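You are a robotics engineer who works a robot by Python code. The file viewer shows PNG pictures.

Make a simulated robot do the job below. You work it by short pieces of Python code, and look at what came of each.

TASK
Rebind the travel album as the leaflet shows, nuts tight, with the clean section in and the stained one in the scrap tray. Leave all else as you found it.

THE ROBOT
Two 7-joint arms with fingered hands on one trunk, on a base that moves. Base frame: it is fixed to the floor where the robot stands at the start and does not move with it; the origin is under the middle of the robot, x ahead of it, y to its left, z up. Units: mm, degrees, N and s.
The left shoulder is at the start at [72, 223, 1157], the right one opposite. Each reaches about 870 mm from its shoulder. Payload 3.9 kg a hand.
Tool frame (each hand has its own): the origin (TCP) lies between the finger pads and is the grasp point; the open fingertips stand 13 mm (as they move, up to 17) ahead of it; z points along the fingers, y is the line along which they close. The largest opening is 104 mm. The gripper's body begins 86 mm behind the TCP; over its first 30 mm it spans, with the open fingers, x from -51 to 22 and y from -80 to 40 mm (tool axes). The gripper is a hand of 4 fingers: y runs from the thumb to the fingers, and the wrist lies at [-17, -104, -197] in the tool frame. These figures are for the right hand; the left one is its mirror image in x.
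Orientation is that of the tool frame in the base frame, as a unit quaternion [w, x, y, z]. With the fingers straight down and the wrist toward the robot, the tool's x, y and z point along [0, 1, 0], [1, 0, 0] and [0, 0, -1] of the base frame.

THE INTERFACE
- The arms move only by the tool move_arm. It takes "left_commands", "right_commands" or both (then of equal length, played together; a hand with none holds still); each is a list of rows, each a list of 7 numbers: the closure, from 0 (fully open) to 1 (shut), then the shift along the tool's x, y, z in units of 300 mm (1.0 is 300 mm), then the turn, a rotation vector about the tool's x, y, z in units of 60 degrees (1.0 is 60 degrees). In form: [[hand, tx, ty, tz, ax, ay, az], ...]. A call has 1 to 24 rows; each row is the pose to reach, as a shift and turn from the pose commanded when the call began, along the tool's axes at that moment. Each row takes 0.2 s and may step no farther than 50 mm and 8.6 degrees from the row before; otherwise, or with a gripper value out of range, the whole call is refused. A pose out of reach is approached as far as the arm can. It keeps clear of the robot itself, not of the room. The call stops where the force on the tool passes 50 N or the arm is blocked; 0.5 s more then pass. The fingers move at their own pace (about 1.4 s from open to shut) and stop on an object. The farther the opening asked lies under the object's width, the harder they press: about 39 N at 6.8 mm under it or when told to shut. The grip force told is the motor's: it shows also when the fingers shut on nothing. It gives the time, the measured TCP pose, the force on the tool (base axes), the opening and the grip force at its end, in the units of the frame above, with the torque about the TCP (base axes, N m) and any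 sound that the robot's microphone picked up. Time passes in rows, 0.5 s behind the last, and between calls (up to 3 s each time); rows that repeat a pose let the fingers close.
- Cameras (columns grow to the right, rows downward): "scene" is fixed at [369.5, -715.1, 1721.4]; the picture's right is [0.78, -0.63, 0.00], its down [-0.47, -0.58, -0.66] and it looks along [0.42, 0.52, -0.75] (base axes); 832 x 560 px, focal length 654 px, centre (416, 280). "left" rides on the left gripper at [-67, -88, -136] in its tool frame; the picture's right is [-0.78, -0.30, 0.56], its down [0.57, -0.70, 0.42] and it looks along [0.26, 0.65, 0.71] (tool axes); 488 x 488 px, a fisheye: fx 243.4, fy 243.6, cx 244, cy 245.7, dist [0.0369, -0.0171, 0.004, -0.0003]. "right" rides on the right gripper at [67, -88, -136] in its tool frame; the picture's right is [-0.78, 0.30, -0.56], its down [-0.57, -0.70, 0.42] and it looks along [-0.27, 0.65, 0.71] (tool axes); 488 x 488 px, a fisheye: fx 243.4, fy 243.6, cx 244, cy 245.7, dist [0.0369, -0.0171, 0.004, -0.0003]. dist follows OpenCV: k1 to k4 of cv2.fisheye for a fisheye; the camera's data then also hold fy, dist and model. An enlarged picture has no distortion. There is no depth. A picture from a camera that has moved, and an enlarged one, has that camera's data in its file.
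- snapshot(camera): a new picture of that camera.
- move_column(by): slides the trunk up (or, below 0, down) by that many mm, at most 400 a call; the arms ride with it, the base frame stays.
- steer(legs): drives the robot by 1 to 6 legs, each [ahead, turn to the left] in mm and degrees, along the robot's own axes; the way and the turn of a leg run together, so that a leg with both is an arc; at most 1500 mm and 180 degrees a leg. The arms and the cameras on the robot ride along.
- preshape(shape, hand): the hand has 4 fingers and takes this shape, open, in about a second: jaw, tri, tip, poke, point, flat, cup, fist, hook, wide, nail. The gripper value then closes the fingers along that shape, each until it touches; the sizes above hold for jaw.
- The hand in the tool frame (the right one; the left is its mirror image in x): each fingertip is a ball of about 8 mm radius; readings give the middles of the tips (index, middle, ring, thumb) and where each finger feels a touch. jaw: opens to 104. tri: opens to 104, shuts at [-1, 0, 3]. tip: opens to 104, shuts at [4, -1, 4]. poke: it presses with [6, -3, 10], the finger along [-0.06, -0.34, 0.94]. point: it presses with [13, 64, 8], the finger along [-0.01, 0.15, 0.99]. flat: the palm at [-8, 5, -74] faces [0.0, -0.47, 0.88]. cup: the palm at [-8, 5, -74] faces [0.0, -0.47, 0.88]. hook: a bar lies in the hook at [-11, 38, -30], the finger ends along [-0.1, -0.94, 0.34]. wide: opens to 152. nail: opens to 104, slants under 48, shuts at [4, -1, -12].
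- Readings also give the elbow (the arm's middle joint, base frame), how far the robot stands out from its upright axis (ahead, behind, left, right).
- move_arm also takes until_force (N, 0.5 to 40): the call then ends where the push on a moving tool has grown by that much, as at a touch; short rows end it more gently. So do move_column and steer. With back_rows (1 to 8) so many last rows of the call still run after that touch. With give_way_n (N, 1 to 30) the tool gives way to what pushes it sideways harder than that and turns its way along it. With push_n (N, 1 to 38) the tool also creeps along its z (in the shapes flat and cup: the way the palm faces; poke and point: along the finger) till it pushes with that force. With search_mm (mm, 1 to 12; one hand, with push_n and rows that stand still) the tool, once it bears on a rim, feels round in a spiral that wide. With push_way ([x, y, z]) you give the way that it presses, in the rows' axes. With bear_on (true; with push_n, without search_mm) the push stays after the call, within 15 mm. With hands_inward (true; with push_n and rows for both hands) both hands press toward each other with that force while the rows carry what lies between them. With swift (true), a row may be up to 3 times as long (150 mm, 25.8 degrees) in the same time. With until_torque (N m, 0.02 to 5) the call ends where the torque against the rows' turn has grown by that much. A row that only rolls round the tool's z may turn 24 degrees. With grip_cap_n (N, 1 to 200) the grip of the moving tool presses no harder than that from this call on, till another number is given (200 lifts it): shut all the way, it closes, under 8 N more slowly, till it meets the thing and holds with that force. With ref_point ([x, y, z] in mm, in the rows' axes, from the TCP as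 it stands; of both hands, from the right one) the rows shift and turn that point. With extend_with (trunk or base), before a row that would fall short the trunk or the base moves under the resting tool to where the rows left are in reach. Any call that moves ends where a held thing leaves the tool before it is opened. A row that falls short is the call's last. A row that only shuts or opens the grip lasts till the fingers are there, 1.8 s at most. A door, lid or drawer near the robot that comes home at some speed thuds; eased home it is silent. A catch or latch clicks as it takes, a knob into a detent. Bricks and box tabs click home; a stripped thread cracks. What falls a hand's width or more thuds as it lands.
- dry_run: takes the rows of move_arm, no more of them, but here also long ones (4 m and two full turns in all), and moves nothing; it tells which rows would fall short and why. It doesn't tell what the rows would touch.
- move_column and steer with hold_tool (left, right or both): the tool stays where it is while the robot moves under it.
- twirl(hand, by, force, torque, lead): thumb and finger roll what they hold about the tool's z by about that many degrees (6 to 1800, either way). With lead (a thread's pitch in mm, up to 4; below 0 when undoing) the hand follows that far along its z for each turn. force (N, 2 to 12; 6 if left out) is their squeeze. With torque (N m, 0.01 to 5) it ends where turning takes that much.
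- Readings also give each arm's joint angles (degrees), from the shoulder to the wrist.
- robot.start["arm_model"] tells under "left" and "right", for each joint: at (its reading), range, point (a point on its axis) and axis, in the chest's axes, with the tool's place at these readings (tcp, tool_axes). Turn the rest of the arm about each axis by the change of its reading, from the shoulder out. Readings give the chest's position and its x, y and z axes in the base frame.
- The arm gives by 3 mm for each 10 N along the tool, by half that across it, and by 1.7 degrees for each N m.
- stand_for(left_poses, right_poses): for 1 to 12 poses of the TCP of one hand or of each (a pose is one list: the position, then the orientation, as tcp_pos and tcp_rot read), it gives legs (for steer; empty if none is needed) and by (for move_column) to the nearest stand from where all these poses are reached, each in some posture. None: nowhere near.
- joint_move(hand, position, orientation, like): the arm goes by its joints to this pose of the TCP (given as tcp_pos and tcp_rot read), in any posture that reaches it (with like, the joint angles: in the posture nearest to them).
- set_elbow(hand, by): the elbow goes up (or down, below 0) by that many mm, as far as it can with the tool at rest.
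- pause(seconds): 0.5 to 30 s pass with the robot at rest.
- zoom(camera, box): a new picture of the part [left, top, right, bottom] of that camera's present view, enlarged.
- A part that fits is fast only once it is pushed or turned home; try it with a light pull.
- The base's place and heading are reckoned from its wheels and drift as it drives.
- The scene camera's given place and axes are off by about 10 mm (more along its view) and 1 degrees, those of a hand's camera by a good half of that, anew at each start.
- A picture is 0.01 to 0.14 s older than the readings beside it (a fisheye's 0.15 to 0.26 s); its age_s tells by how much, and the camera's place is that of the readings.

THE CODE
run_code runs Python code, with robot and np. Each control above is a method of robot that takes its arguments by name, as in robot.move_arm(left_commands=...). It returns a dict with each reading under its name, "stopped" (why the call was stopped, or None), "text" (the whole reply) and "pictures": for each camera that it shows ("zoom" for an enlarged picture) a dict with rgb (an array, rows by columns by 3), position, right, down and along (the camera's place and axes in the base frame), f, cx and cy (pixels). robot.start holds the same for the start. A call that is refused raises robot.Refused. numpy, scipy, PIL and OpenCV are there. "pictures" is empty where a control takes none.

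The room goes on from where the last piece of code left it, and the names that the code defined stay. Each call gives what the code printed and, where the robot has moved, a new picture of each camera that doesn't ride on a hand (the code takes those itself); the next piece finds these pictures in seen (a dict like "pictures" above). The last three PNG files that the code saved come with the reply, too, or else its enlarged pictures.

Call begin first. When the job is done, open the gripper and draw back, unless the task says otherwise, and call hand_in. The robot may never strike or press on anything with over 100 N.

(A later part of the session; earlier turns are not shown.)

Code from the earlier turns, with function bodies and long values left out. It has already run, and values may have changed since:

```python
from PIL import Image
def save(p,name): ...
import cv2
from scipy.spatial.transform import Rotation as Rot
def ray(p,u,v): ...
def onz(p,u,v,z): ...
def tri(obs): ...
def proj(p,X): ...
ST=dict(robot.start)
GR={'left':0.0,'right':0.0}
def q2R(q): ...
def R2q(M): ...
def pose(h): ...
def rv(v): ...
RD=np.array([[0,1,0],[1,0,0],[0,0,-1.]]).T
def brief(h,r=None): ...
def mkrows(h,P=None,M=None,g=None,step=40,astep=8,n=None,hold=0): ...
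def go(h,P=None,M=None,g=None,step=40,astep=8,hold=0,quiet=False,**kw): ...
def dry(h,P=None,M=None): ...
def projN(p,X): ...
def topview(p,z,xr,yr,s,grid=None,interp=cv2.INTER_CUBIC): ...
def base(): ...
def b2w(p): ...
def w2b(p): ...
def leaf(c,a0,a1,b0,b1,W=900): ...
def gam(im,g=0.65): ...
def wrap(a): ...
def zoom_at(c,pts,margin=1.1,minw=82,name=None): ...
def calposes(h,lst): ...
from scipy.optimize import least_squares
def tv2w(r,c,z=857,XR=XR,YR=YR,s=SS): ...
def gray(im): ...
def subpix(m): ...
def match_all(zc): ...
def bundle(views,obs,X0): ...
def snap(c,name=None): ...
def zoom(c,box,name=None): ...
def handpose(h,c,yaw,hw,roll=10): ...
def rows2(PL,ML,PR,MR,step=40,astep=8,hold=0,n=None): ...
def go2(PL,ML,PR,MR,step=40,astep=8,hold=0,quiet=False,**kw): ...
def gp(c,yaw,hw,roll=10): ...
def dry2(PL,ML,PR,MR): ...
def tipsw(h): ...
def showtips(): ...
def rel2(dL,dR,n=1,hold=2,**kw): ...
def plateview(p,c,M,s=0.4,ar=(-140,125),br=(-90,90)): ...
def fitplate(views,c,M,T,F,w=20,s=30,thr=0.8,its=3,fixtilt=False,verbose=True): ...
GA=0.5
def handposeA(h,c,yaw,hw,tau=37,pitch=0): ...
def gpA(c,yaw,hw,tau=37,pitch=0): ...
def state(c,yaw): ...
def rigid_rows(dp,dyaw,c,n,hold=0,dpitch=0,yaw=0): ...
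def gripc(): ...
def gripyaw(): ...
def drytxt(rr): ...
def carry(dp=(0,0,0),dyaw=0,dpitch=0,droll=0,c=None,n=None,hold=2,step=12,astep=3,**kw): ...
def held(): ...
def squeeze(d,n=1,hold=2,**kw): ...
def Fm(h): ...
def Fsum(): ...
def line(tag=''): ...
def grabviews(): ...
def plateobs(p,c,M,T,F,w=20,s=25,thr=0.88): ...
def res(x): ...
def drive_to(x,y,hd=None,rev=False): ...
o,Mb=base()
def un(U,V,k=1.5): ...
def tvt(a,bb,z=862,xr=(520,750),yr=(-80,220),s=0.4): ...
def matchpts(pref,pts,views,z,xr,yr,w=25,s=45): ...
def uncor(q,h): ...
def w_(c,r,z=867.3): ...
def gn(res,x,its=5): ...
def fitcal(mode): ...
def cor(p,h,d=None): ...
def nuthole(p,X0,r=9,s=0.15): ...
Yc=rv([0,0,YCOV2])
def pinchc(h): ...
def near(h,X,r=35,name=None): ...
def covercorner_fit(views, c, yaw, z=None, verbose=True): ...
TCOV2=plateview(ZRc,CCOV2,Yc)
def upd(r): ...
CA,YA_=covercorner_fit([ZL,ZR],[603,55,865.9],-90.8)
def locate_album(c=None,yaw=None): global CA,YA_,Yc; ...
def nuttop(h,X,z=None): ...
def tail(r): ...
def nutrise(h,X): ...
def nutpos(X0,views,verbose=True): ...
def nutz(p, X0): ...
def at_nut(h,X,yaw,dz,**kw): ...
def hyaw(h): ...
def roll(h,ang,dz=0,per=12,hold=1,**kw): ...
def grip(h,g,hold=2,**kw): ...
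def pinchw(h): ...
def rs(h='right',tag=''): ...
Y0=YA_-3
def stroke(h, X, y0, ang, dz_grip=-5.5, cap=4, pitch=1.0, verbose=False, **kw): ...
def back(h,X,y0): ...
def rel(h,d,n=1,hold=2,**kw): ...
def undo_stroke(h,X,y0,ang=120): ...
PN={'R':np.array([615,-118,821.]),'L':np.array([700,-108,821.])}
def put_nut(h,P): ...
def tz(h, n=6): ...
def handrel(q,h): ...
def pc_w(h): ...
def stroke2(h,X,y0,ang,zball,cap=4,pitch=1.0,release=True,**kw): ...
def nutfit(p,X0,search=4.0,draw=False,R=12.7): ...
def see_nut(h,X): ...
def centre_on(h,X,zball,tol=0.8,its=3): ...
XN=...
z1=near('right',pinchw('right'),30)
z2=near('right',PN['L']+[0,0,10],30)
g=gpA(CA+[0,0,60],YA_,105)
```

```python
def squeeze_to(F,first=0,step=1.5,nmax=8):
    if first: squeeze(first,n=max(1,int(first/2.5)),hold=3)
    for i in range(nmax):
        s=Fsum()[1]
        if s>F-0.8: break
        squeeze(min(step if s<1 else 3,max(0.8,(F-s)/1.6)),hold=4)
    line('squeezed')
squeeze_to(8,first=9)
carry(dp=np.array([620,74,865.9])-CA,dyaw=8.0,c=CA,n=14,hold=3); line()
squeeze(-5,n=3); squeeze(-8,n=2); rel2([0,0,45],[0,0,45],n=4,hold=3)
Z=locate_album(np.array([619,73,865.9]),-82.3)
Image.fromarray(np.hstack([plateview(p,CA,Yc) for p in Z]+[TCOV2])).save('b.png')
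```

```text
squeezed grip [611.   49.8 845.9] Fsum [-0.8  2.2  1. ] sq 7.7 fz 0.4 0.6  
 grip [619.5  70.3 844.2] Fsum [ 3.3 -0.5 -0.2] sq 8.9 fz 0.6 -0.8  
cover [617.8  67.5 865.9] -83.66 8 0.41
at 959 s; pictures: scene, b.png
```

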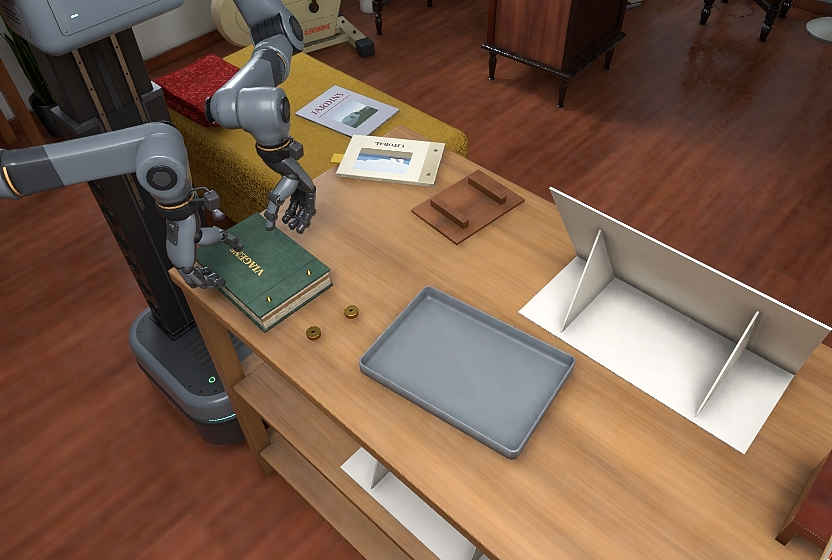

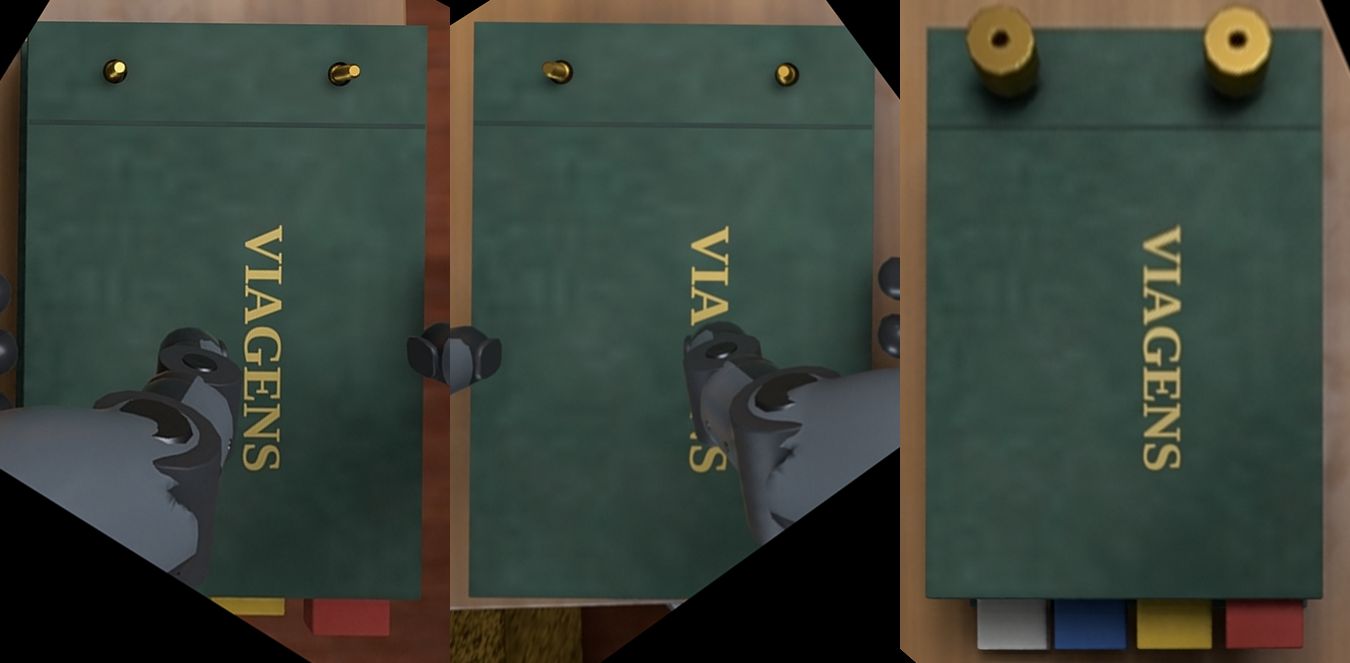

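```python
YA_=-84.1; Yc=rv([0,0,YA_])
def settle2(c,yaw,hw,its=2,**kw):
    for i in range(its): go2(*gpA(c,yaw,hw,**kw),step=12,hold=2,quiet=True)
settle2(CA+[0,0,4.5],YA_,85); state(CA,YA_)
squeeze_to(8,first=6); state(CA,YA_)
FCV=np.array([[28,-15],[20,-15],[10,-15],[-44,-15],[-56,-15.]])
s0=zoom('scene',[235,255,345,335])['rgb']
rel2([0,0,5],[0,0,5],n=4,hold=4); line('lift'); state(CA,YA_)
upd(robot.pause(seconds=6)); line('later')
s1=zoom('scene',[235,255,345,335])['rgb']; Image.fromarray(np.hstack([s0,s1])).save('a.png')
```

```text
left [21.1 93.2  4.5] [ 0.2 91.6  3.6] [-21.8  93.3   5.1] F [ 0.3 -0.   0.2] T [-0.0, -0.01, -0.01] y [33.6, 33.3, 34.2, -34.7] gf 0.0
  right [ 22.8 -92.4   4.4] [  1.4 -92.1   3.3] [-19.3 -93.3   5. ] F [0.  0.1 0.2] T [-0.0, -0.02, 0.01] y [33.3, 33.8, 33.8, -35.0] gf 0.0
squeezed grip [618.1  65.9 871.7] Fsum [-0.4 -0.4  0.7] sq 8.9 fz -0.1 0.8  
  left [23.3 87.2  5.1] [ 2.9 86.4  3.2] [-19.6  87.4   5.8] F [-0.1  8.7 -0.1] T [0.29, -0.02, -0.13] y [33.6, 34.5, 34.2, -34.7] gf 0.1
  right [ 22.4 -86.5   5.8] [  0.3 -86.4   4.1] [-19.6 -87.4   6.5] F [-0.3 -9.1  0.8] T [-0.27, -0.0, 0.14] y [33.3, 34.3, 33.8, -35.0] gf 0.0
   ['left_touch: [-, [14.9, 33.6, 12.9], -, -]', 'right_touch: [-, [-15.2, 34.0, 11.8], -, -]']
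lift grip [619.3  65.8 875.9] Fsum [-0.3  0.7 -1.6] sq 10.2 fz -0.6 -1.0  
  left [22.9 87.2  9.7] [ 2.4 85.8  8.4] [-20.   87.3  10.4] F [-0.7 10.5 -0.6] T [0.33, -0.0, -0.14] y [33.6, 33.7, 34.2, -34.7] gf 0.0
  right [ 23.3 -84.1   9.7] [  1.1 -84.    8.1] [-18.8 -84.9  10.4] F [ 0.4 -9.8 -1. ] T [-0.29, -0.06, 0.18] y [33.3, 34.3, 33.8, -35.0] gf 0.1
   ['left_touch: [-, [15.8, 33.5, 12.3], -, -]', 'right_touch: [-, [-15.2, 34.7, 13.3], -, -]']
later grip [618.6  66.  875.5] Fsum [-0.1  0.6 -1.4] sq 11.3 fz -0.6 -0.7
at 974 s; pictures: scene, a.png
```

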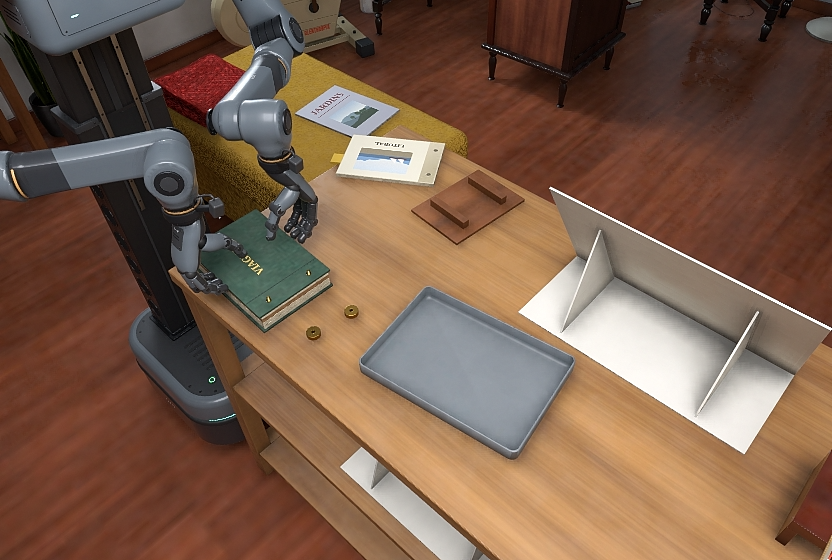

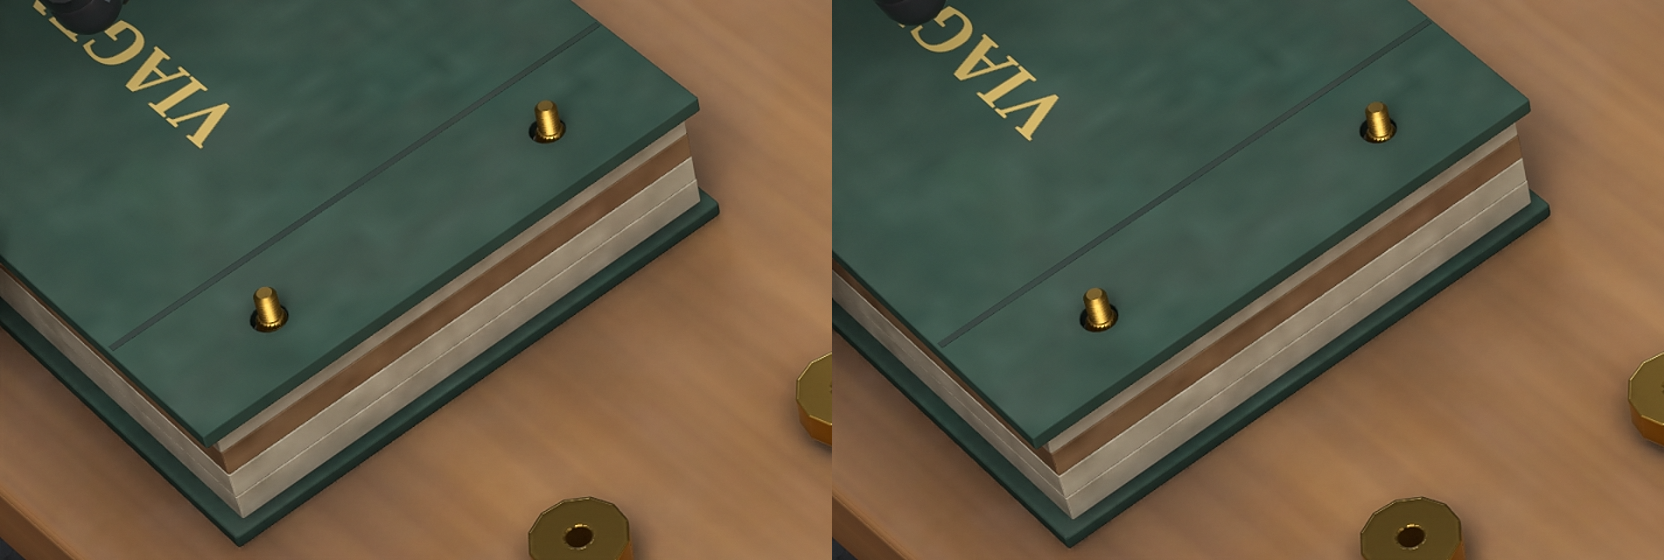

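```python
rel2([0,0,-5],[0,0,-5],n=4,hold=2); line()
squeeze(-5,n=3); squeeze(-8,n=2); rel2([0,0,25],[0,0,25],n=3,hold=1)
for g_ in (0.4,0.33):
    GR['left']=GR['right']=g_; rel2([0,0,0],[0,0,0],hold=5); print(g_,ST['left_fingertips'],ST['right_fingertips'])
    TA={'right':(np.array([9.6,34.3+52*(0.5-g_),4.0]),np.array([-33.1,34.8+52*(0.5-g_),1.0])),'left':(np.array([-10.2,34.2+52*(0.5-g_),4.0]),np.array([32.7,34.9+52*(0.5-g_),0.9]))}
    for tau in (37,34,31,28):
        print(tau,dry2(*gpA(CA+[0,0,20],YA_,70,tau))[:230])
```

```text
grip [617.2  66.8 870.9] Fsum [-0.2 -0.2 -0.6] sq 11.0 fz -0.2 -0.4  
0.4 [[-10.5, 38.3, 3.7], [10.8, 39.0, 4.7], [32.7, 38.7, 0.4], [0.0, -40.0, 3.1]] [[10.0, 40.0, 4.4], [-11.0, 39.7, 3.9], [-32.3, 38.5, 0.0], [0.6, -39.9, 2.4]]
37 every row is in reach
34 every row is in reach
31 every row is in reach
28 left hand would fall short: row 2 (row 2: the arm would meet the other arm; short by 10.0 mm and 3.0 degrees; another posture of the arm reaches the last pose; with extend_with the robot looks for a place from which the rows are i
0.33 [[-11.0, 40.8, 4.5], [10.9, 42.5, 4.3], [33.3, 42.6, 0.5], [0.1, -43.5, 3.0]] [[11.6, 42.9, 3.3], [-10.9, 42.6, 4.5], [-33.3, 42.0, -0.2], [-0.1, -42.9, 3.1]]
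37 every row is in reach
34 every row is in reach
31 every row is in reach
28 left hand would fall short: row 2 (row 2: the arm would meet the other arm; short by 14.0 mm and 4.0 degrees; another posture of the arm reaches the last pose; with extend_with the robot looks for a place from which the rows are i
at 982 s; pictures: scene
```

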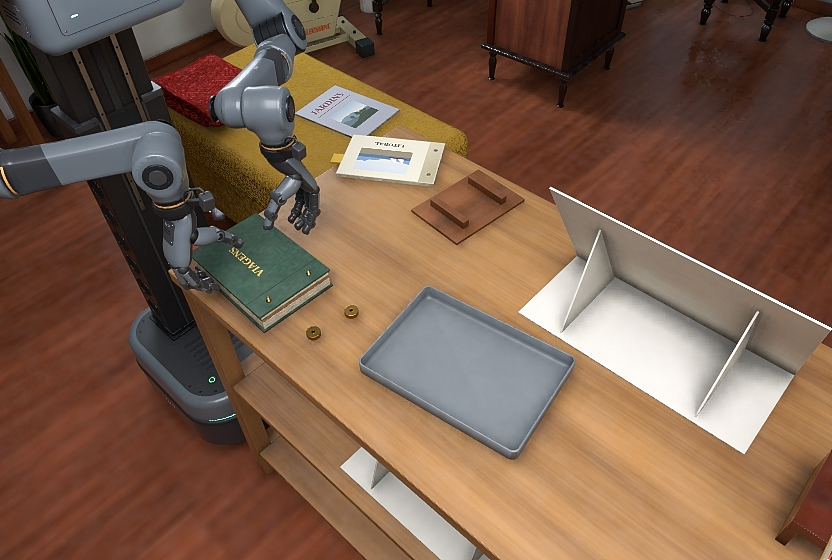

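```python
GA=0.4; TAU=33
TA={'right':(np.array([10,39.6,4.0]),np.array([-32.8,39.4,0.6])),'left':(np.array([-10.4,39.0,4.0]),np.array([32.7,39.4,0.7]))}
def gpA(c,yaw,hw,tau=None,pitch=0):
    tau=TAU if tau is None else tau
    return (*handposeA('left',c,yaw,hw,tau,pitch),*handposeA('right',c,yaw,hw,tau,pitch))
GR['left']=GR['right']=GA
go2(*gpA(CA+[0,0,110],YA_,110),quiet=True)
g=(b2w([430,330,1040]),Mb@RD,b2w([440,-60,1040]),Mb@RD); print(dry2(*g)); go2(*g,hold=3,quiet=True)
L=snap('left');R=snap('right')
Image.fromarray(np.hstack([topview(p,825,(480,1230),(-330,370),0.8,50) for p in (L,R)])).save('a.png')
```

```text
every row is in reach
at 987 s; pictures: scene, a.png
```

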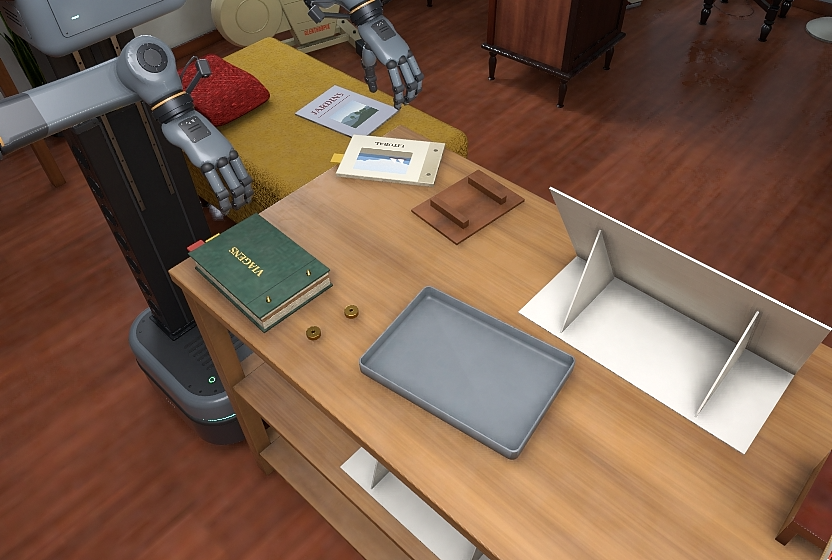

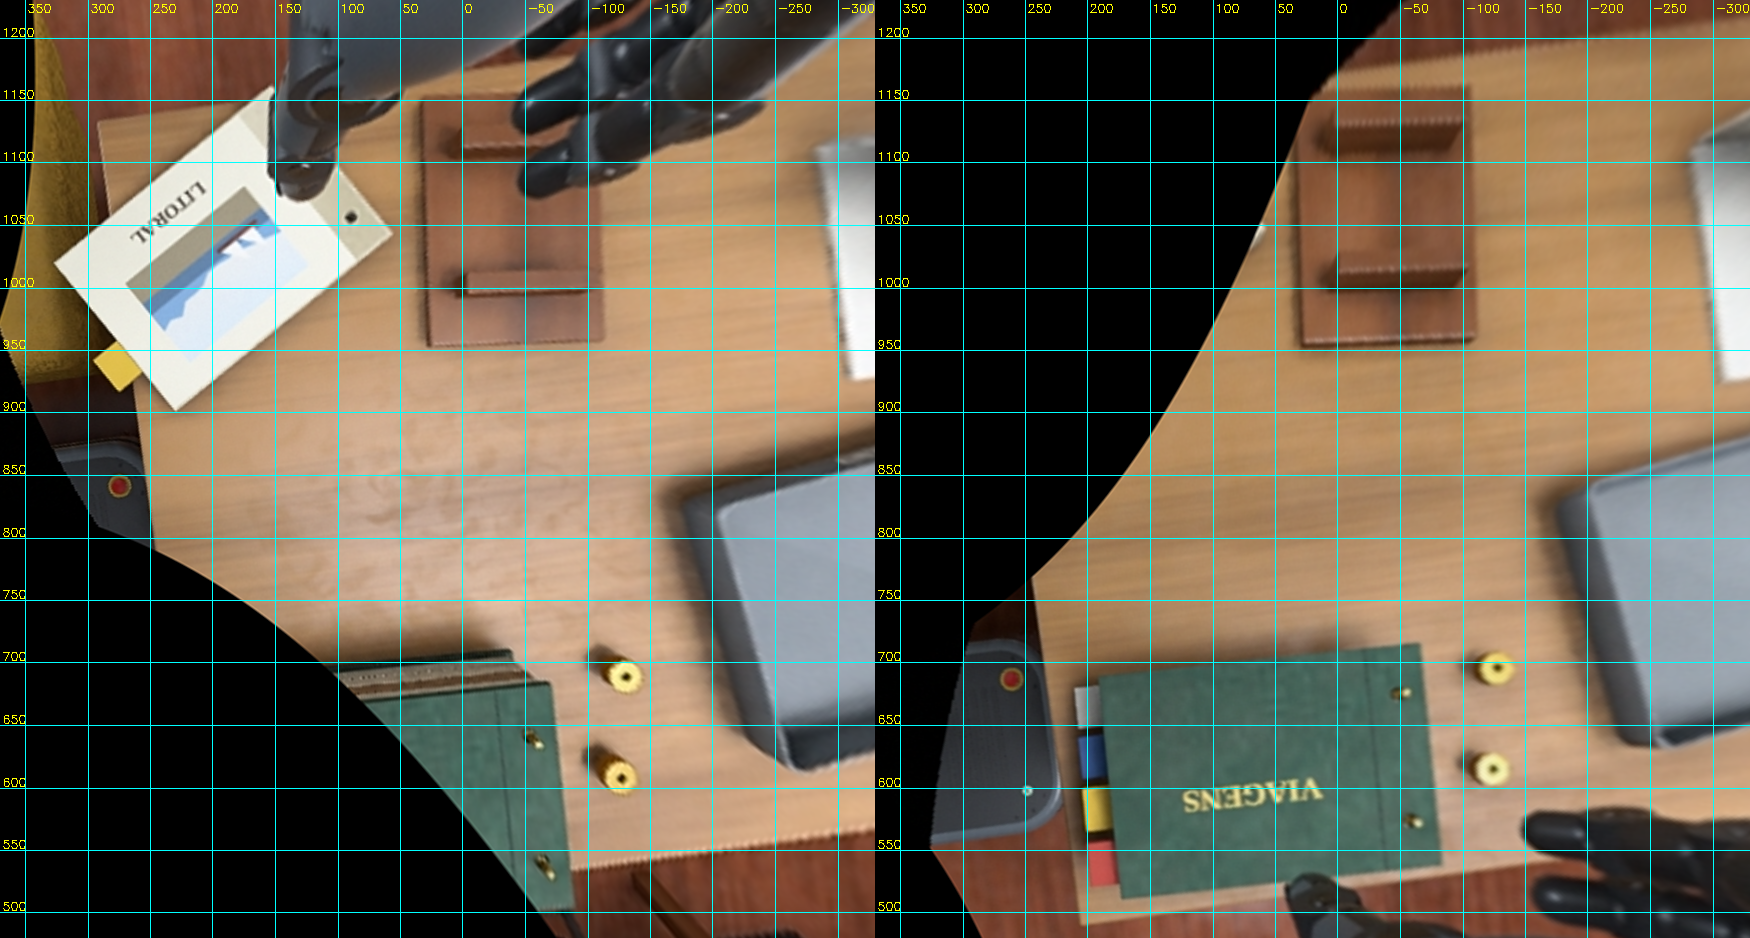

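```python
upd(robot.steer(legs=[[0,12]])); print(ST['robot x, y, heading'])
upd(robot.move_column(by=-50))
o,Mb=base(); Y0=ST['robot x, y, heading'][2]-8
upd(robot.preshape(shape='tip',hand='right')); GR['right']=0.6
RA=rv([0,0,Y0])@RD
go('left',[850,0,940],rv([0,0,-85])@RD,quiet=True)
XL=np.array([695,-122,833.5]); at_nut('right',XL,Y0,60,hold=3)
L=snap('left');R=snap('right')
Image.fromarray(np.hstack([topview(p,833.5,(560,760),(-200,0),0.4,20) for p in (L,R)])).save('a.png')
for p in (near('left',XL,30),near('right',XL,30)): print(nutfit(p,XL,search=7))
```

```text
[599.6, 520.4, -70.3]
(array([ 694.7, -121.1,  833.5]), np.float64(4.9246238039370835), np.float64(22.5))
(array([ 693.8, -122.8,  833.5]), np.float64(4.8519930543981), np.float64(22.5))
at 995 s; pictures: scene, a.png
```

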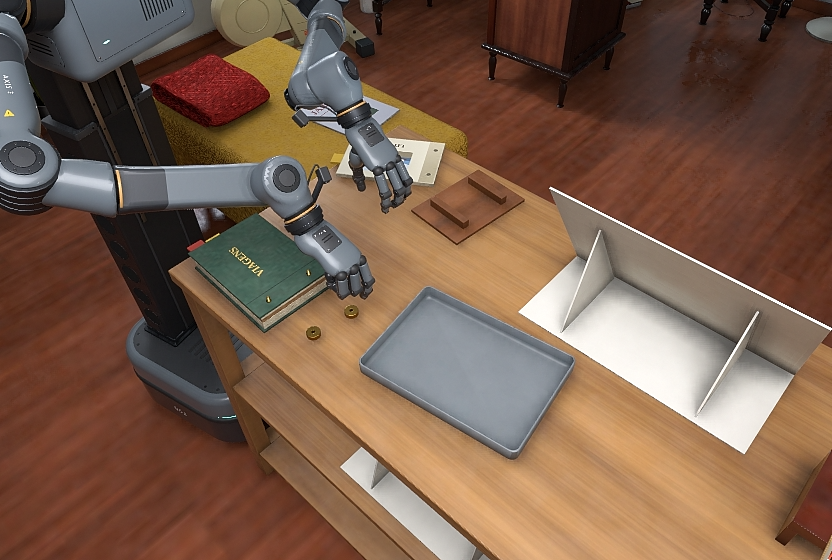

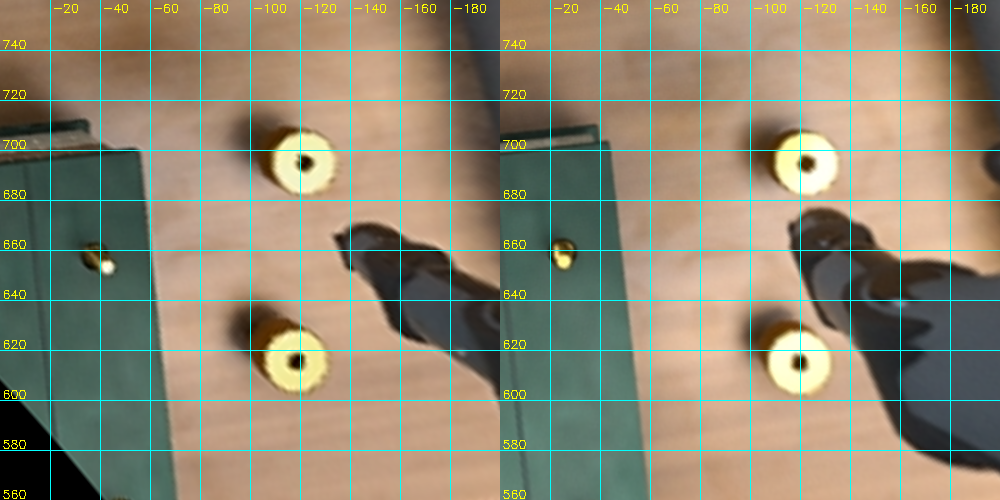

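```python
from scipy.optimize import minimize
def nutpose(views,X0,draw=None,tilts=((0,0),(15,0),(-15,0),(0,15),(0,-15))):
    G=[]
    for p in views:
        g=np.sqrt(p['rgb'].astype(np.float32)+4); gs=[]
        for sg in (3.5,1.3):
            b_=cv2.GaussianBlur(g,(0,0),sg); gs.append((cv2.Sobel(b_,cv2.CV_32F,1,0)*sg/1.3,cv2.Sobel(b_,cv2.CV_32F,0,1)*sg/1.3))
        G.append(gs)
    def pts(x,p):
        M=rv([x[3],x[4],0]); P=[];T=[]
        ks=np.arange(12); a0=np.radians(x[5]+30*ks); v0=np.stack([np.cos(a0),np.sin(a0),0*a0],1); v1=np.roll(v0,-1,0)
        for t in (0.15,0.38,0.62,0.85):
            e=v0+(v1-v0)*t; P.append(e*12.7); T.append(v1-v0)
            vis=((v0+v1)@M.T)@(p['position']-x[:3])>0; P.append((e*13.0+[0,0,-9.6])[vis]); T.append((v1-v0)[vis])
        a=np.linspace(0,2*np.pi,20,endpoint=False); P.append(3.5*np.stack([np.cos(a),np.sin(a),0*a],1)); T.append(np.stack([-np.sin(a),np.cos(a),0*a],1))
        return x[:3]+np.vstack(P)@M.T,np.vstack(T)@M.T
    def score(x,lv):
        s=0
        for p,gs in zip(views,G):
            P,T=pts(x,p); u,v=projN(p,P); u2,v2=projN(p,P+0.1*T); tx,ty=u2-u,v2-v; n=np.hypot(tx,ty); nx,ny=-ty/n,tx/n
            mx=u.astype(np.float32)[None]; my=v.astype(np.float32)[None]
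            a=cv2.remap(gs[lv][0],mx,my,cv2.INTER_LINEAR)[0]; b_=cv2.remap(gs[lv][1],mx,my,cv2.INTER_LINEAR)[0]
            m=np.linalg.norm(a*nx[:,None]+b_*ny[:,None],axis=1); s+=np.mean(np.tanh(m/4))
        return -s/len(views)
    best=None
    for tl in tilts:
        for ph in (0,10,20):
            x=np.array([*X0,*tl,ph],float)
            for lv,st in ((0,1.0),(1,0.35)):
                sim=np.vstack([x]+[x+st*np.eye(6)[i]*(1.5 if i<3 else 6) for i in range(6)])
                r=minimize(score,x,args=(lv,),method='Nelder-Mead',options=dict(initial_simplex=sim,maxfev=260,xatol=0.03,fatol=1e-4)); x=r.x
            if best is None or r.fun<best[0]: best=(r.fun,x)
    x=best[1]
    if draw:
        ims=[]
        for p in views:
            im=gam(p['rgb']).copy(); u,v=projN(p,pts(x,p)[0])
            for a,b_ in zip(u,v): cv2.circle(im,(int(round(a)),int(round(b_))),1,(255,0,0),-1)
            ims.append(im)
        Image.fromarray(np.hstack(ims)).save(draw)
    return x,-best[0]
def pick_nut(h,X,y0,zb=830.3,cap=4):
    at_nut(h,X,y0,16,step=20,hold=2); X=centre_on(h,X,X[2]+15)
    rel(h,[0,0,zb+1.5-pc_w(h)[2]],n=4,hold=2); X=centre_on(h,X,zb); rs(h,'around')
    grip(h,1.0,hold=3,grip_cap_n=cap); rs(h,'shut'); return X
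XL=pick_nut('right',np.array([694,-122.3,833.5]),Y0)
vs=[near(h,XL,24) for h in ('right','left')]; print(nutpose(vs,XL,'a.png',tilts=((0,0),)))
rel('right',[0,0,12],n=4,hold=3); rs()
vs=[near(h,XL+[0,0,12],24) for h in ('right','left')]; print(nutpose(vs,XL+[0,0,12],'b.png'))
```

```text
around 999.9 pinch [ 694.1 -120.   829.7] yaw -78.1 w 41.5 gf 0.0 F [-0.5 -0.1  0. ] T [0.0, 0.0, 0.01] []
shut 1001.9 pinch [ 692.7 -121.1  830.1] yaw -78.1 w 21.4 gf 4.1 F [-0.1  0.   0.1] T [0.0, 0.01, 0.01] ['touch: [[6.9, 12.4, 4.2], -, -, [0.9, -12.1, 3.8]]']
(array([ 693.3, -122. ,  834.6,   -1.9,   -0.5,   23. ]), np.float64(0.4902931128130994))
 1003.4 pinch [ 693.8 -122.7  841.3] yaw -78.1 w 21.4 gf 4.2 F [ 0.3 -0.  -0.6] T [-0.01, -0.03, 0.0] ['touch: [[7.3, 11.9, 3.6], -, -, [1.2, -11.1, 2.6]]']
(array([ 692.2, -126.8,  839.3,   -6. ,    0.4,   22.4]), np.float64(0.6936204051007222))
at 1003 s; pictures: scene, a.png, b.png
```

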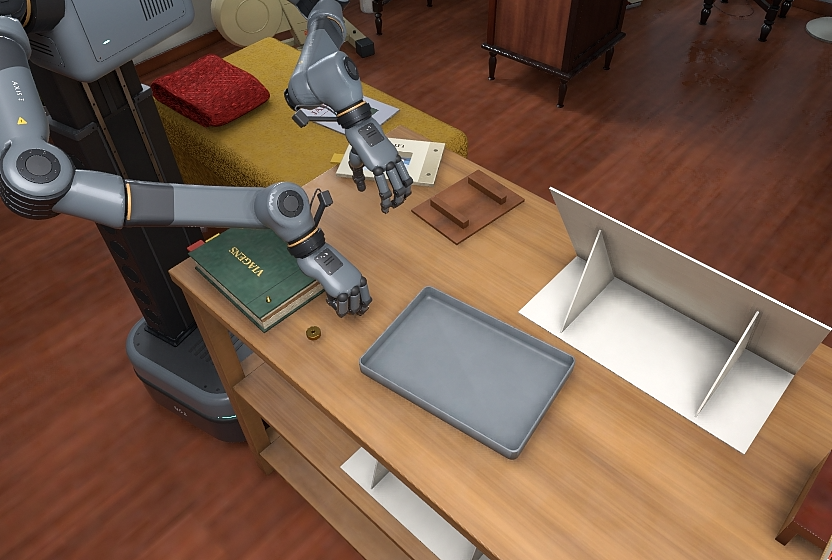

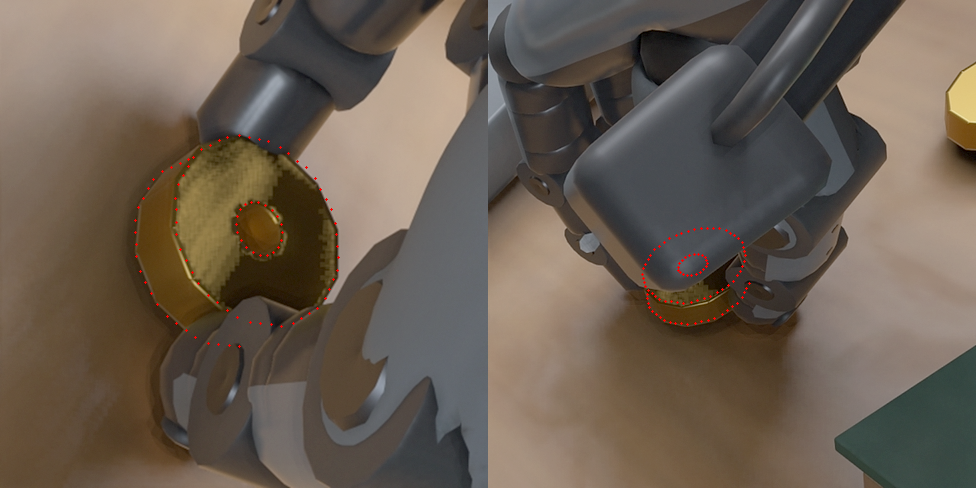

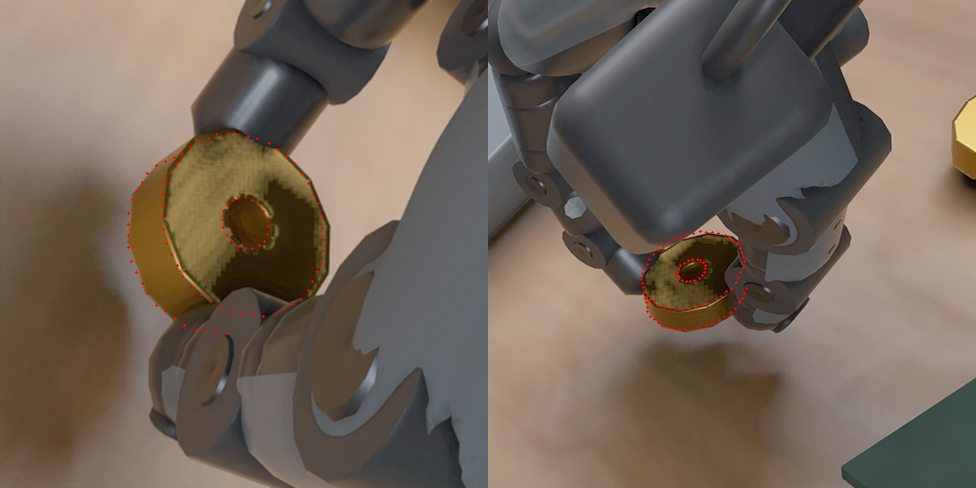

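```python
go('left',[1030,170,1000],rv([0,0,-80])@RD,quiet=True)
P1=np.array([856,-24,820.]); YP1=-65; b1=rv([0,0,YP1])[:,1]
PN={'L':P1+47*b1,'R':P1-47*b1}; print(PN)
def put_nut(h,P):
    for i in range(2):
        pw=pinchw(h); rel(h,[P[0]-pw[0],P[1]-pw[1],0],n=8 if i==0 else 1,hold=2)
    rel(h,[0,0,834-pinchw(h)[2]],n=6,hold=3)
    for i in range(10):
        rel(h,[0,0,-1.5],hold=3)
        if Fm(h)[2]>0.3: break
    rs(h,'down')
    grip(h,0.6,hold=2); rel(h,[0,0,35],n=3,hold=2)
rel('right',[0,0,50],n=3,hold=0)
put_nut('right',PN['L']); print(nutfit(near('right',PN['L']+[0,0,13.7],30),PN['L']+[0,0,13.7],search=7))
rel('right',[0,0,35],n=2,hold=0)
XR_=np.array([615,-119.5,833.5]); at_nut('right',XR_,Y0,65,hold=2); XR_=nutfit(near('right',XR_,30),XR_,search=7)[0]
XR_=pick_nut('right',XR_,Y0)
rel('right',[0,0,12],n=4,hold=0); rel('right',[0,0,55],n=3,hold=0)
put_nut('right',PN['R'])
rel('right',[0,0,50],n=2,hold=3)
for k in PN:
    X=PN[k]*[1,1,0]+[0,0,833.5]; o_=[nutfit(near(h,X,30),X,search=7)[0] for h in ('left','right')]; print(k,o_)
```

```text
{'L': array([898.6,  -4.1, 820. ]), 'R': array([813.4, -43.9, 820. ])}
down 1013.0 pinch [899.5  -4.6 830.6] yaw -78.1 w 20.3 gf 4.1 F [-0.1 -0.   0.7] T [0.01, -0.03, -0.03] ['touch: [[8.0, 11.9, 3.3], -, -, [1.2, -11.2, 3.4]]']
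(array([898.7,  -4.7, 833.7]), np.float64(4.795025758291994), np.float64(17.5))
around 1022.1 pinch [ 613.2 -116.8  830. ] yaw -78.3 w 41.9 gf 0.1 F [-0.2  0.4  1. ] T [-0.03, -0.01, 0.0] []
shut 1024.1 pinch [ 612.6 -115.   830.4] yaw -78.3 w 21.5 gf 4.1 F [-0.2  0.1  0.1] T [0.0, -0.05, -0.01] ['touch: [[7.5, 10.4, 4.1], -, -, [0.4, -13.7, 2.7]]']
down 1034.8 pinch [813.4 -43.7 831.1] yaw -78.4 w 21.2 gf 3.9 F [0.7 0.1 1. ] T [0.05, 0.0, -0.02] ['touch: [[8.2, 9.3, 3.8], -, -, [0.3, -12.9, 2.9]]']
L [array([900.1,  -3.4, 833.5]), array([899.6,  -4.6, 833.5])]
R [array([816.4, -41.6, 833.5]), array([815.8, -43. , 833.5])]
at 1039 s; pictures: scene, 1111_zoom.png, 1113_zoom.png, 1115_zoom.png
```

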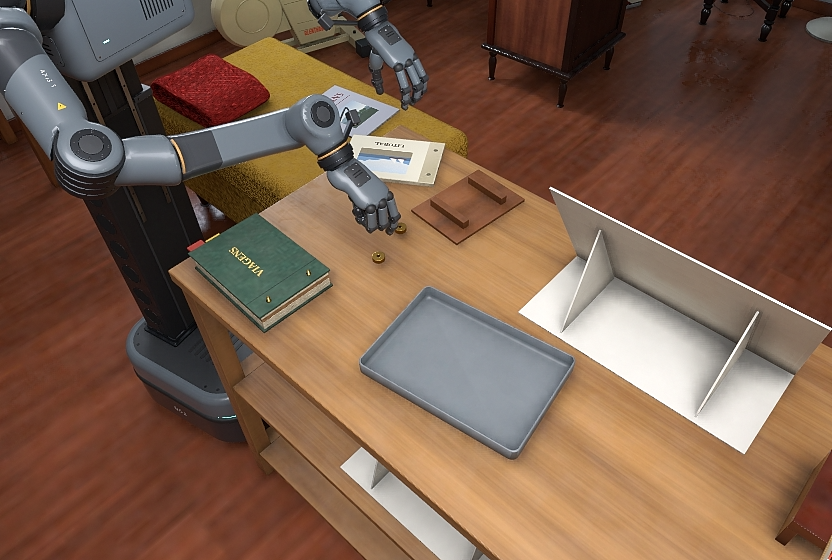

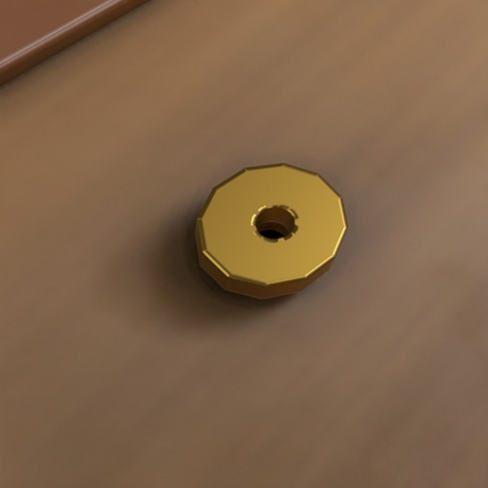

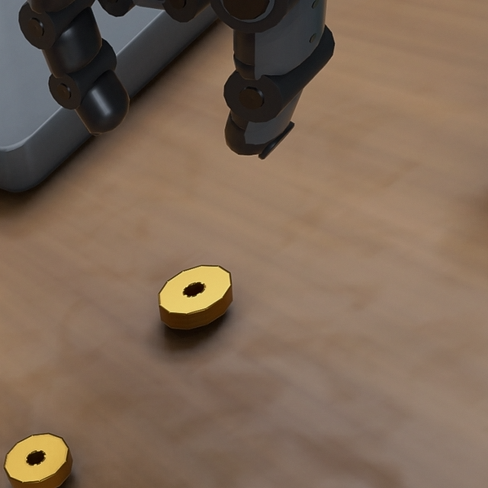

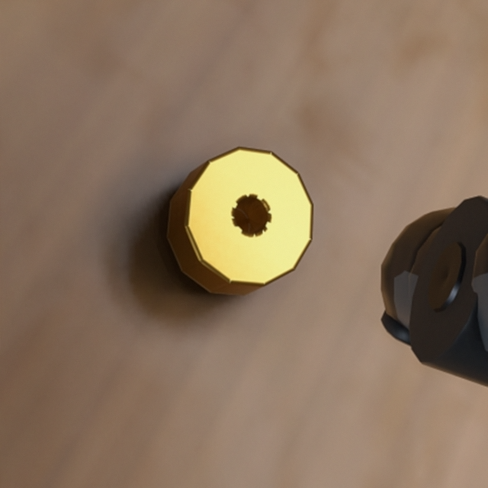

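```python
DIM={'cover':(114.0,79.0,95.2,4.7),'sec':(110.8,75.8,94.6,4.65)}
def edgefit(views,c,M,kind,free=(0,1,2,3,4,5),rng=(5,2.5,1.2),holes=True,draw=None,verbose=True):
    hl,hw,ah,rh=DIM[kind]; P=[];N=[]
    for a in np.linspace(-hl+6,hl-6,28):
        for s in (1,-1): P.append([a,s*hw,0]); N.append([0,s,0])
    for b_ in np.linspace(-hw+5,hw-5,22):
        for s in (1,-1): P.append([s*hl,b_,0]); N.append([s,0,0])
    ne=len(P)
    if holes:
        for s in (1,-1):
            for t in np.linspace(0,2*np.pi,12,endpoint=False): P.append([ah+rh*np.cos(t),s*45+rh*np.sin(t),0]); N.append([np.cos(t),np.sin(t),0])
    P=np.array(P);N=np.array(N); T=np.cross([0,0,1.],N); c=np.array(c,float); free=list(free)
    imgs=[np.sqrt(p['rgb'].astype(np.float32)+4) for p in views]
    for R_ in rng:
        obs=[]; ds=np.arange(-R_-0.6,R_+0.61,0.15)
        for p,g in zip(views,imgs):
            prof=0
            for tt in (-1.2,-0.6,0,0.6,1.2):
                X=c+(P[:,None]+ds[None,:,None]*N[:,None]+(tt*np.where(np.arange(len(P))<ne,1,0.3))[:,None,None]*T[:,None])@M.T; u,v=projN(p,X)
                prof=prof+cv2.remap(g,u.astype(np.float32),v.astype(np.float32),cv2.INTER_CUBIC,borderMode=cv2.BORDER_REPLICATE)/5
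            ok=((u>2)&(v>2)&(u<g.shape[1]-3)&(v<g.shape[0]-3)).all(1)
            gr=np.linalg.norm(prof[:,6:]-prof[:,:-6],axis=-1); dm=ds[3:-3]
            for i in np.where(ok)[0]:
                if i>=ne and R_>3: continue
                k=gr[i].argmax()
                if 0<k<len(dm)-1 and gr[i,k]>0.8:
                    a_,b_,c_=gr[i,k-1:k+2]; d=dm[k]+0.15*(a_-c_)/(2*(a_-2*b_+c_))
                    o_,dr=ray(p,*proj(p,c+M@(P[i]+d*N[i]))); obs.append((i,o_,dr,p))
        I=np.array([o_[0] for o_ in obs]); O=np.array([o_[1] for o_ in obs]); D=np.array([o_[2] for o_ in obs])
        def un(y):
            x=np.zeros(6); x[free]=y; return c+x[:3],rv(x[3:])@M
        def res(y):
            c1,M1=un(y); n=M1[:,2]; X=O+D*(((c1-O)@n)/(D@n))[:,None]; return np.concatenate([np.sum(((X-c1)@M1-P[I])*N[I],1),0.02*y])
        y=np.zeros(len(free))
        for fs in (R_/3,0.3): y=least_squares(res,y,loss='cauchy',f_scale=fs,x_scale=1.0).x
        rr=res(y)[:len(I)]; c,M=un(y)
    inl=np.abs(rr)<0.6
    if verbose: print(kind,np.round(c,1),'ypr',np.round(Rot.from_matrix(M).as_euler('ZYX',degrees=True),2).tolist(),'inl',int(inl.sum()),'/',len(I),'rms',round(float(np.sqrt(np.mean(rr[inl]**2))),2))
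    if draw:
        ims=[]
        for p in views:
            im=gam(plateview(p,c,M,ar=(-140,130),br=(-100,100)),0.8).copy()
            for q in P: cv2.circle(im,(int(round((100-q[1])/0.4)),int(round((130-q[0])/0.4))),1,(255,0,0),-1)
            ims.append(im)
        Image.fromarray(np.hstack(ims)).save(draw)
    return c,M
def yawof(M): return np.degrees(np.arctan2(M[1,0],M[0,0]))
def plateviews(c,M):
    pts=[c+M@[a,b_,0] for a in (-40,118) for b_ in (-84,84)]; out=[]
    for h in ('left','right'): out.append(zoom_at(h,pts,1.0)[1])
    return out
GR['left']=GR['right']=GA
upd(robot.preshape(shape='jaw',hand='right')); rel('right',[0,0,30],hold=2,grip_cap_n=200)
go2(b2w([450,0,985]),rv([0,0,-84])@RD,b2w([400,-300,985]),rv([0,0,-84])@RD,quiet=True)
g=gpA(CA+[0,0,50],YA_,100); print(dry2(*g)); go2(*g,hold=1,quiet=True); print(ST['left_joint angles'],ST['right_joint angles'])
settle2(CA+[0,0,22],YA_,88,its=1)
vs=plateviews(CA,Yc)
for p in vs: edgefit([p],CA,Yc,'cover')
c,M=edgefit(vs,CA,Yc,'cover',draw='a.png')
```

```text
every row is in reach
[31.9, 11.1, -53.1, 102.8, 28.6, -110.1, 146.2] [-3.2, 24.7, -20.0, 129.0, 18.6, -115.1, 136.6]
cover [618.9  66.7 867.9] ypr [-83.84, -0.22, 0.16] inl 78 / 92 rms 0.16
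cover [617.5  67.3 870.2] ypr [-83.88, 0.11, -2.18] inl 71 / 88 rms 0.25
cover [619.   66.4 866.4] ypr [-83.98, 0.02, -1.03] inl 129 / 164 rms 0.18
at 1050 s; pictures: scene, a.png
```

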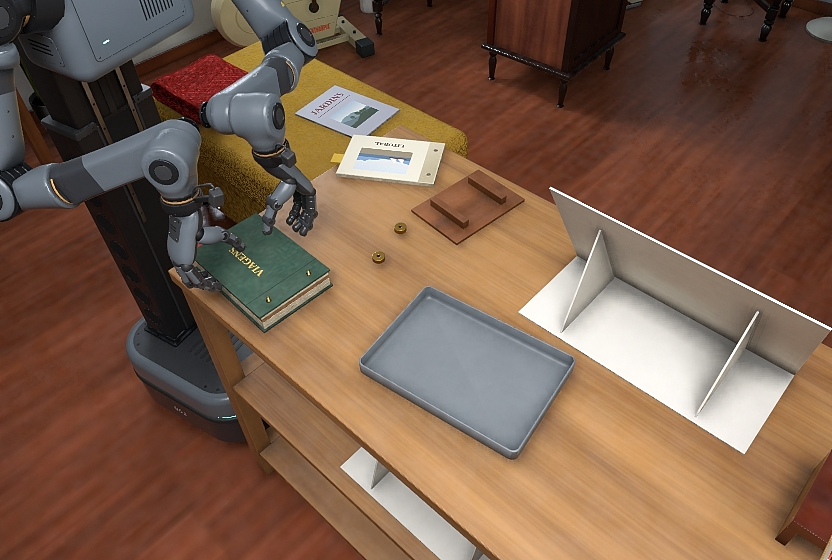

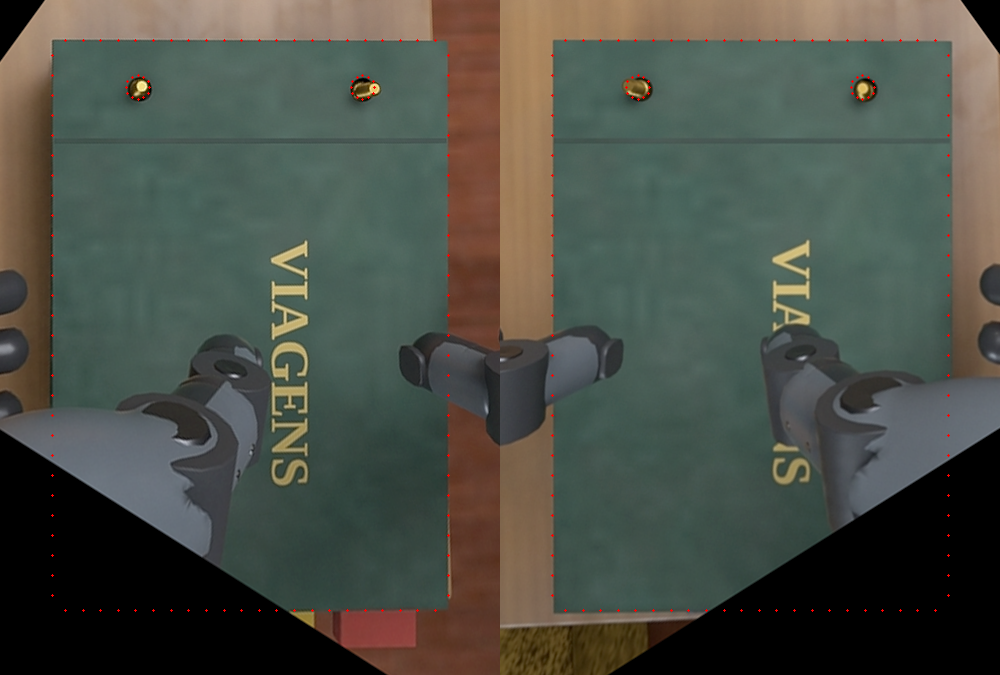

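```python
upd(robot.move_column(by=45,hold_tool='both'))
CA=np.array([c[0],c[1],865.9]); YA_=-83.95; Yc=rv([0,0,YA_])
settle2(CA+[0,0,-2.4],YA_,85); state(CA,YA_)
squeeze_to(9,first=6); state(CA,YA_); print('thumb gap',np.linalg.norm(tipsw('left')[3]-tipsw('right')[3]))
rel2([0,0,4],[0,0,4],n=3,hold=4); line('lift'); state(CA,YA_)
vs=plateviews(CA+[0,0,4],Yc); c,M=edgefit(vs,CA+[0,0,4],Yc,'cover',draw='a.png')
zoom('scene',[235,255,345,335],'z.png');
```

```text
left [23.1 94.7 -5.1] [ 2.2 94.2 -5.4] [-20.7  96.5  -3.9] F [ 0.1 -0.3 -0.2] T [0.01, -0.01, 0.01] y [39.4, 39.3, 40.6, -38.8] gf 0.0
  right [ 20.5 -93.4  -1.1] [  0.9 -92.3  -2.8] [-21.  -93.7  -0.6] F [-0.3  0.1 -0.2] T [-0.01, 0.02, 0.04] y [38.7, 38.6, 38.5, -39.3] gf 0.1
squeezed grip [620.2  65.8 864.1] Fsum [-0.3 -0.6  0.2] sq 8.8 fz 0.5 -0.3  
  left [22.5 86.9 -4.3] [ 0.7 86.6 -5.1] [-20.9  86.6  -3.7] F [0.  8.5 0.5] T [0.2, 0.01, -0.09] y [39.4, 39.8, 39.3, -39.8] gf 0.1
  right [ 22.4 -84.7   0.2] [  1.4 -84.5  -1.9] [-21.  -84.5   0.8] F [-0.3 -9.1 -0.3] T [-0.25, 0.04, 0.04] y [39.1, 40.0, 38.5, -39.3] gf 0.0
   ['left_touch: [[-10.7, 34.7, 6.3], [10.9, 34.6, 6.9], [33.5, 34.4, 4.1], -]', 'right_touch: [[10.1, 33.7, 7.5], [-11.0, 34.8, 7.1], [-33.2, 34.1, 3.7], -]']
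thumb gap 39.564384155056366
lift grip [620.5  65.2 867.2] Fsum [ 0.1 -0.5 -1.1] sq 9.0 fz -0.6 -0.5  
  left [23.7 87.4  0.3] [ 2.7 86.3  0.3] [-20.4  86.9   1.6] F [-0.2  8.8 -0.6] T [0.22, -0.0, -0.11] y [39.4, 38.7, 38.8, -39.8] gf 0.1
  right [ 22.5 -84.2   0.7] [  1.2 -84.6   0.6] [-20.4 -84.8   2.4] F [ 0.3 -9.2 -0.5] T [-0.23, -0.02, 0.04] y [39.1, 39.4, 38.5, -39.3] gf 0.1
   ['left_touch: [[-10.0, 32.8, 6.8], [12.2, 34.1, 7.6], [33.5, 34.3, 3.5], -]', 'right_touch: [[10.1, 34.0, 8.1], [-11.5, 34.2, 7.1], [-33.2, 33.2, 3.8], -]']
cover [620.2  65.9 871.9] ypr [-83.96, 0.22, 0.58] inl 131 / 175 rms 0.2
at 1060 s; pictures: scene, a.png, z.png
```

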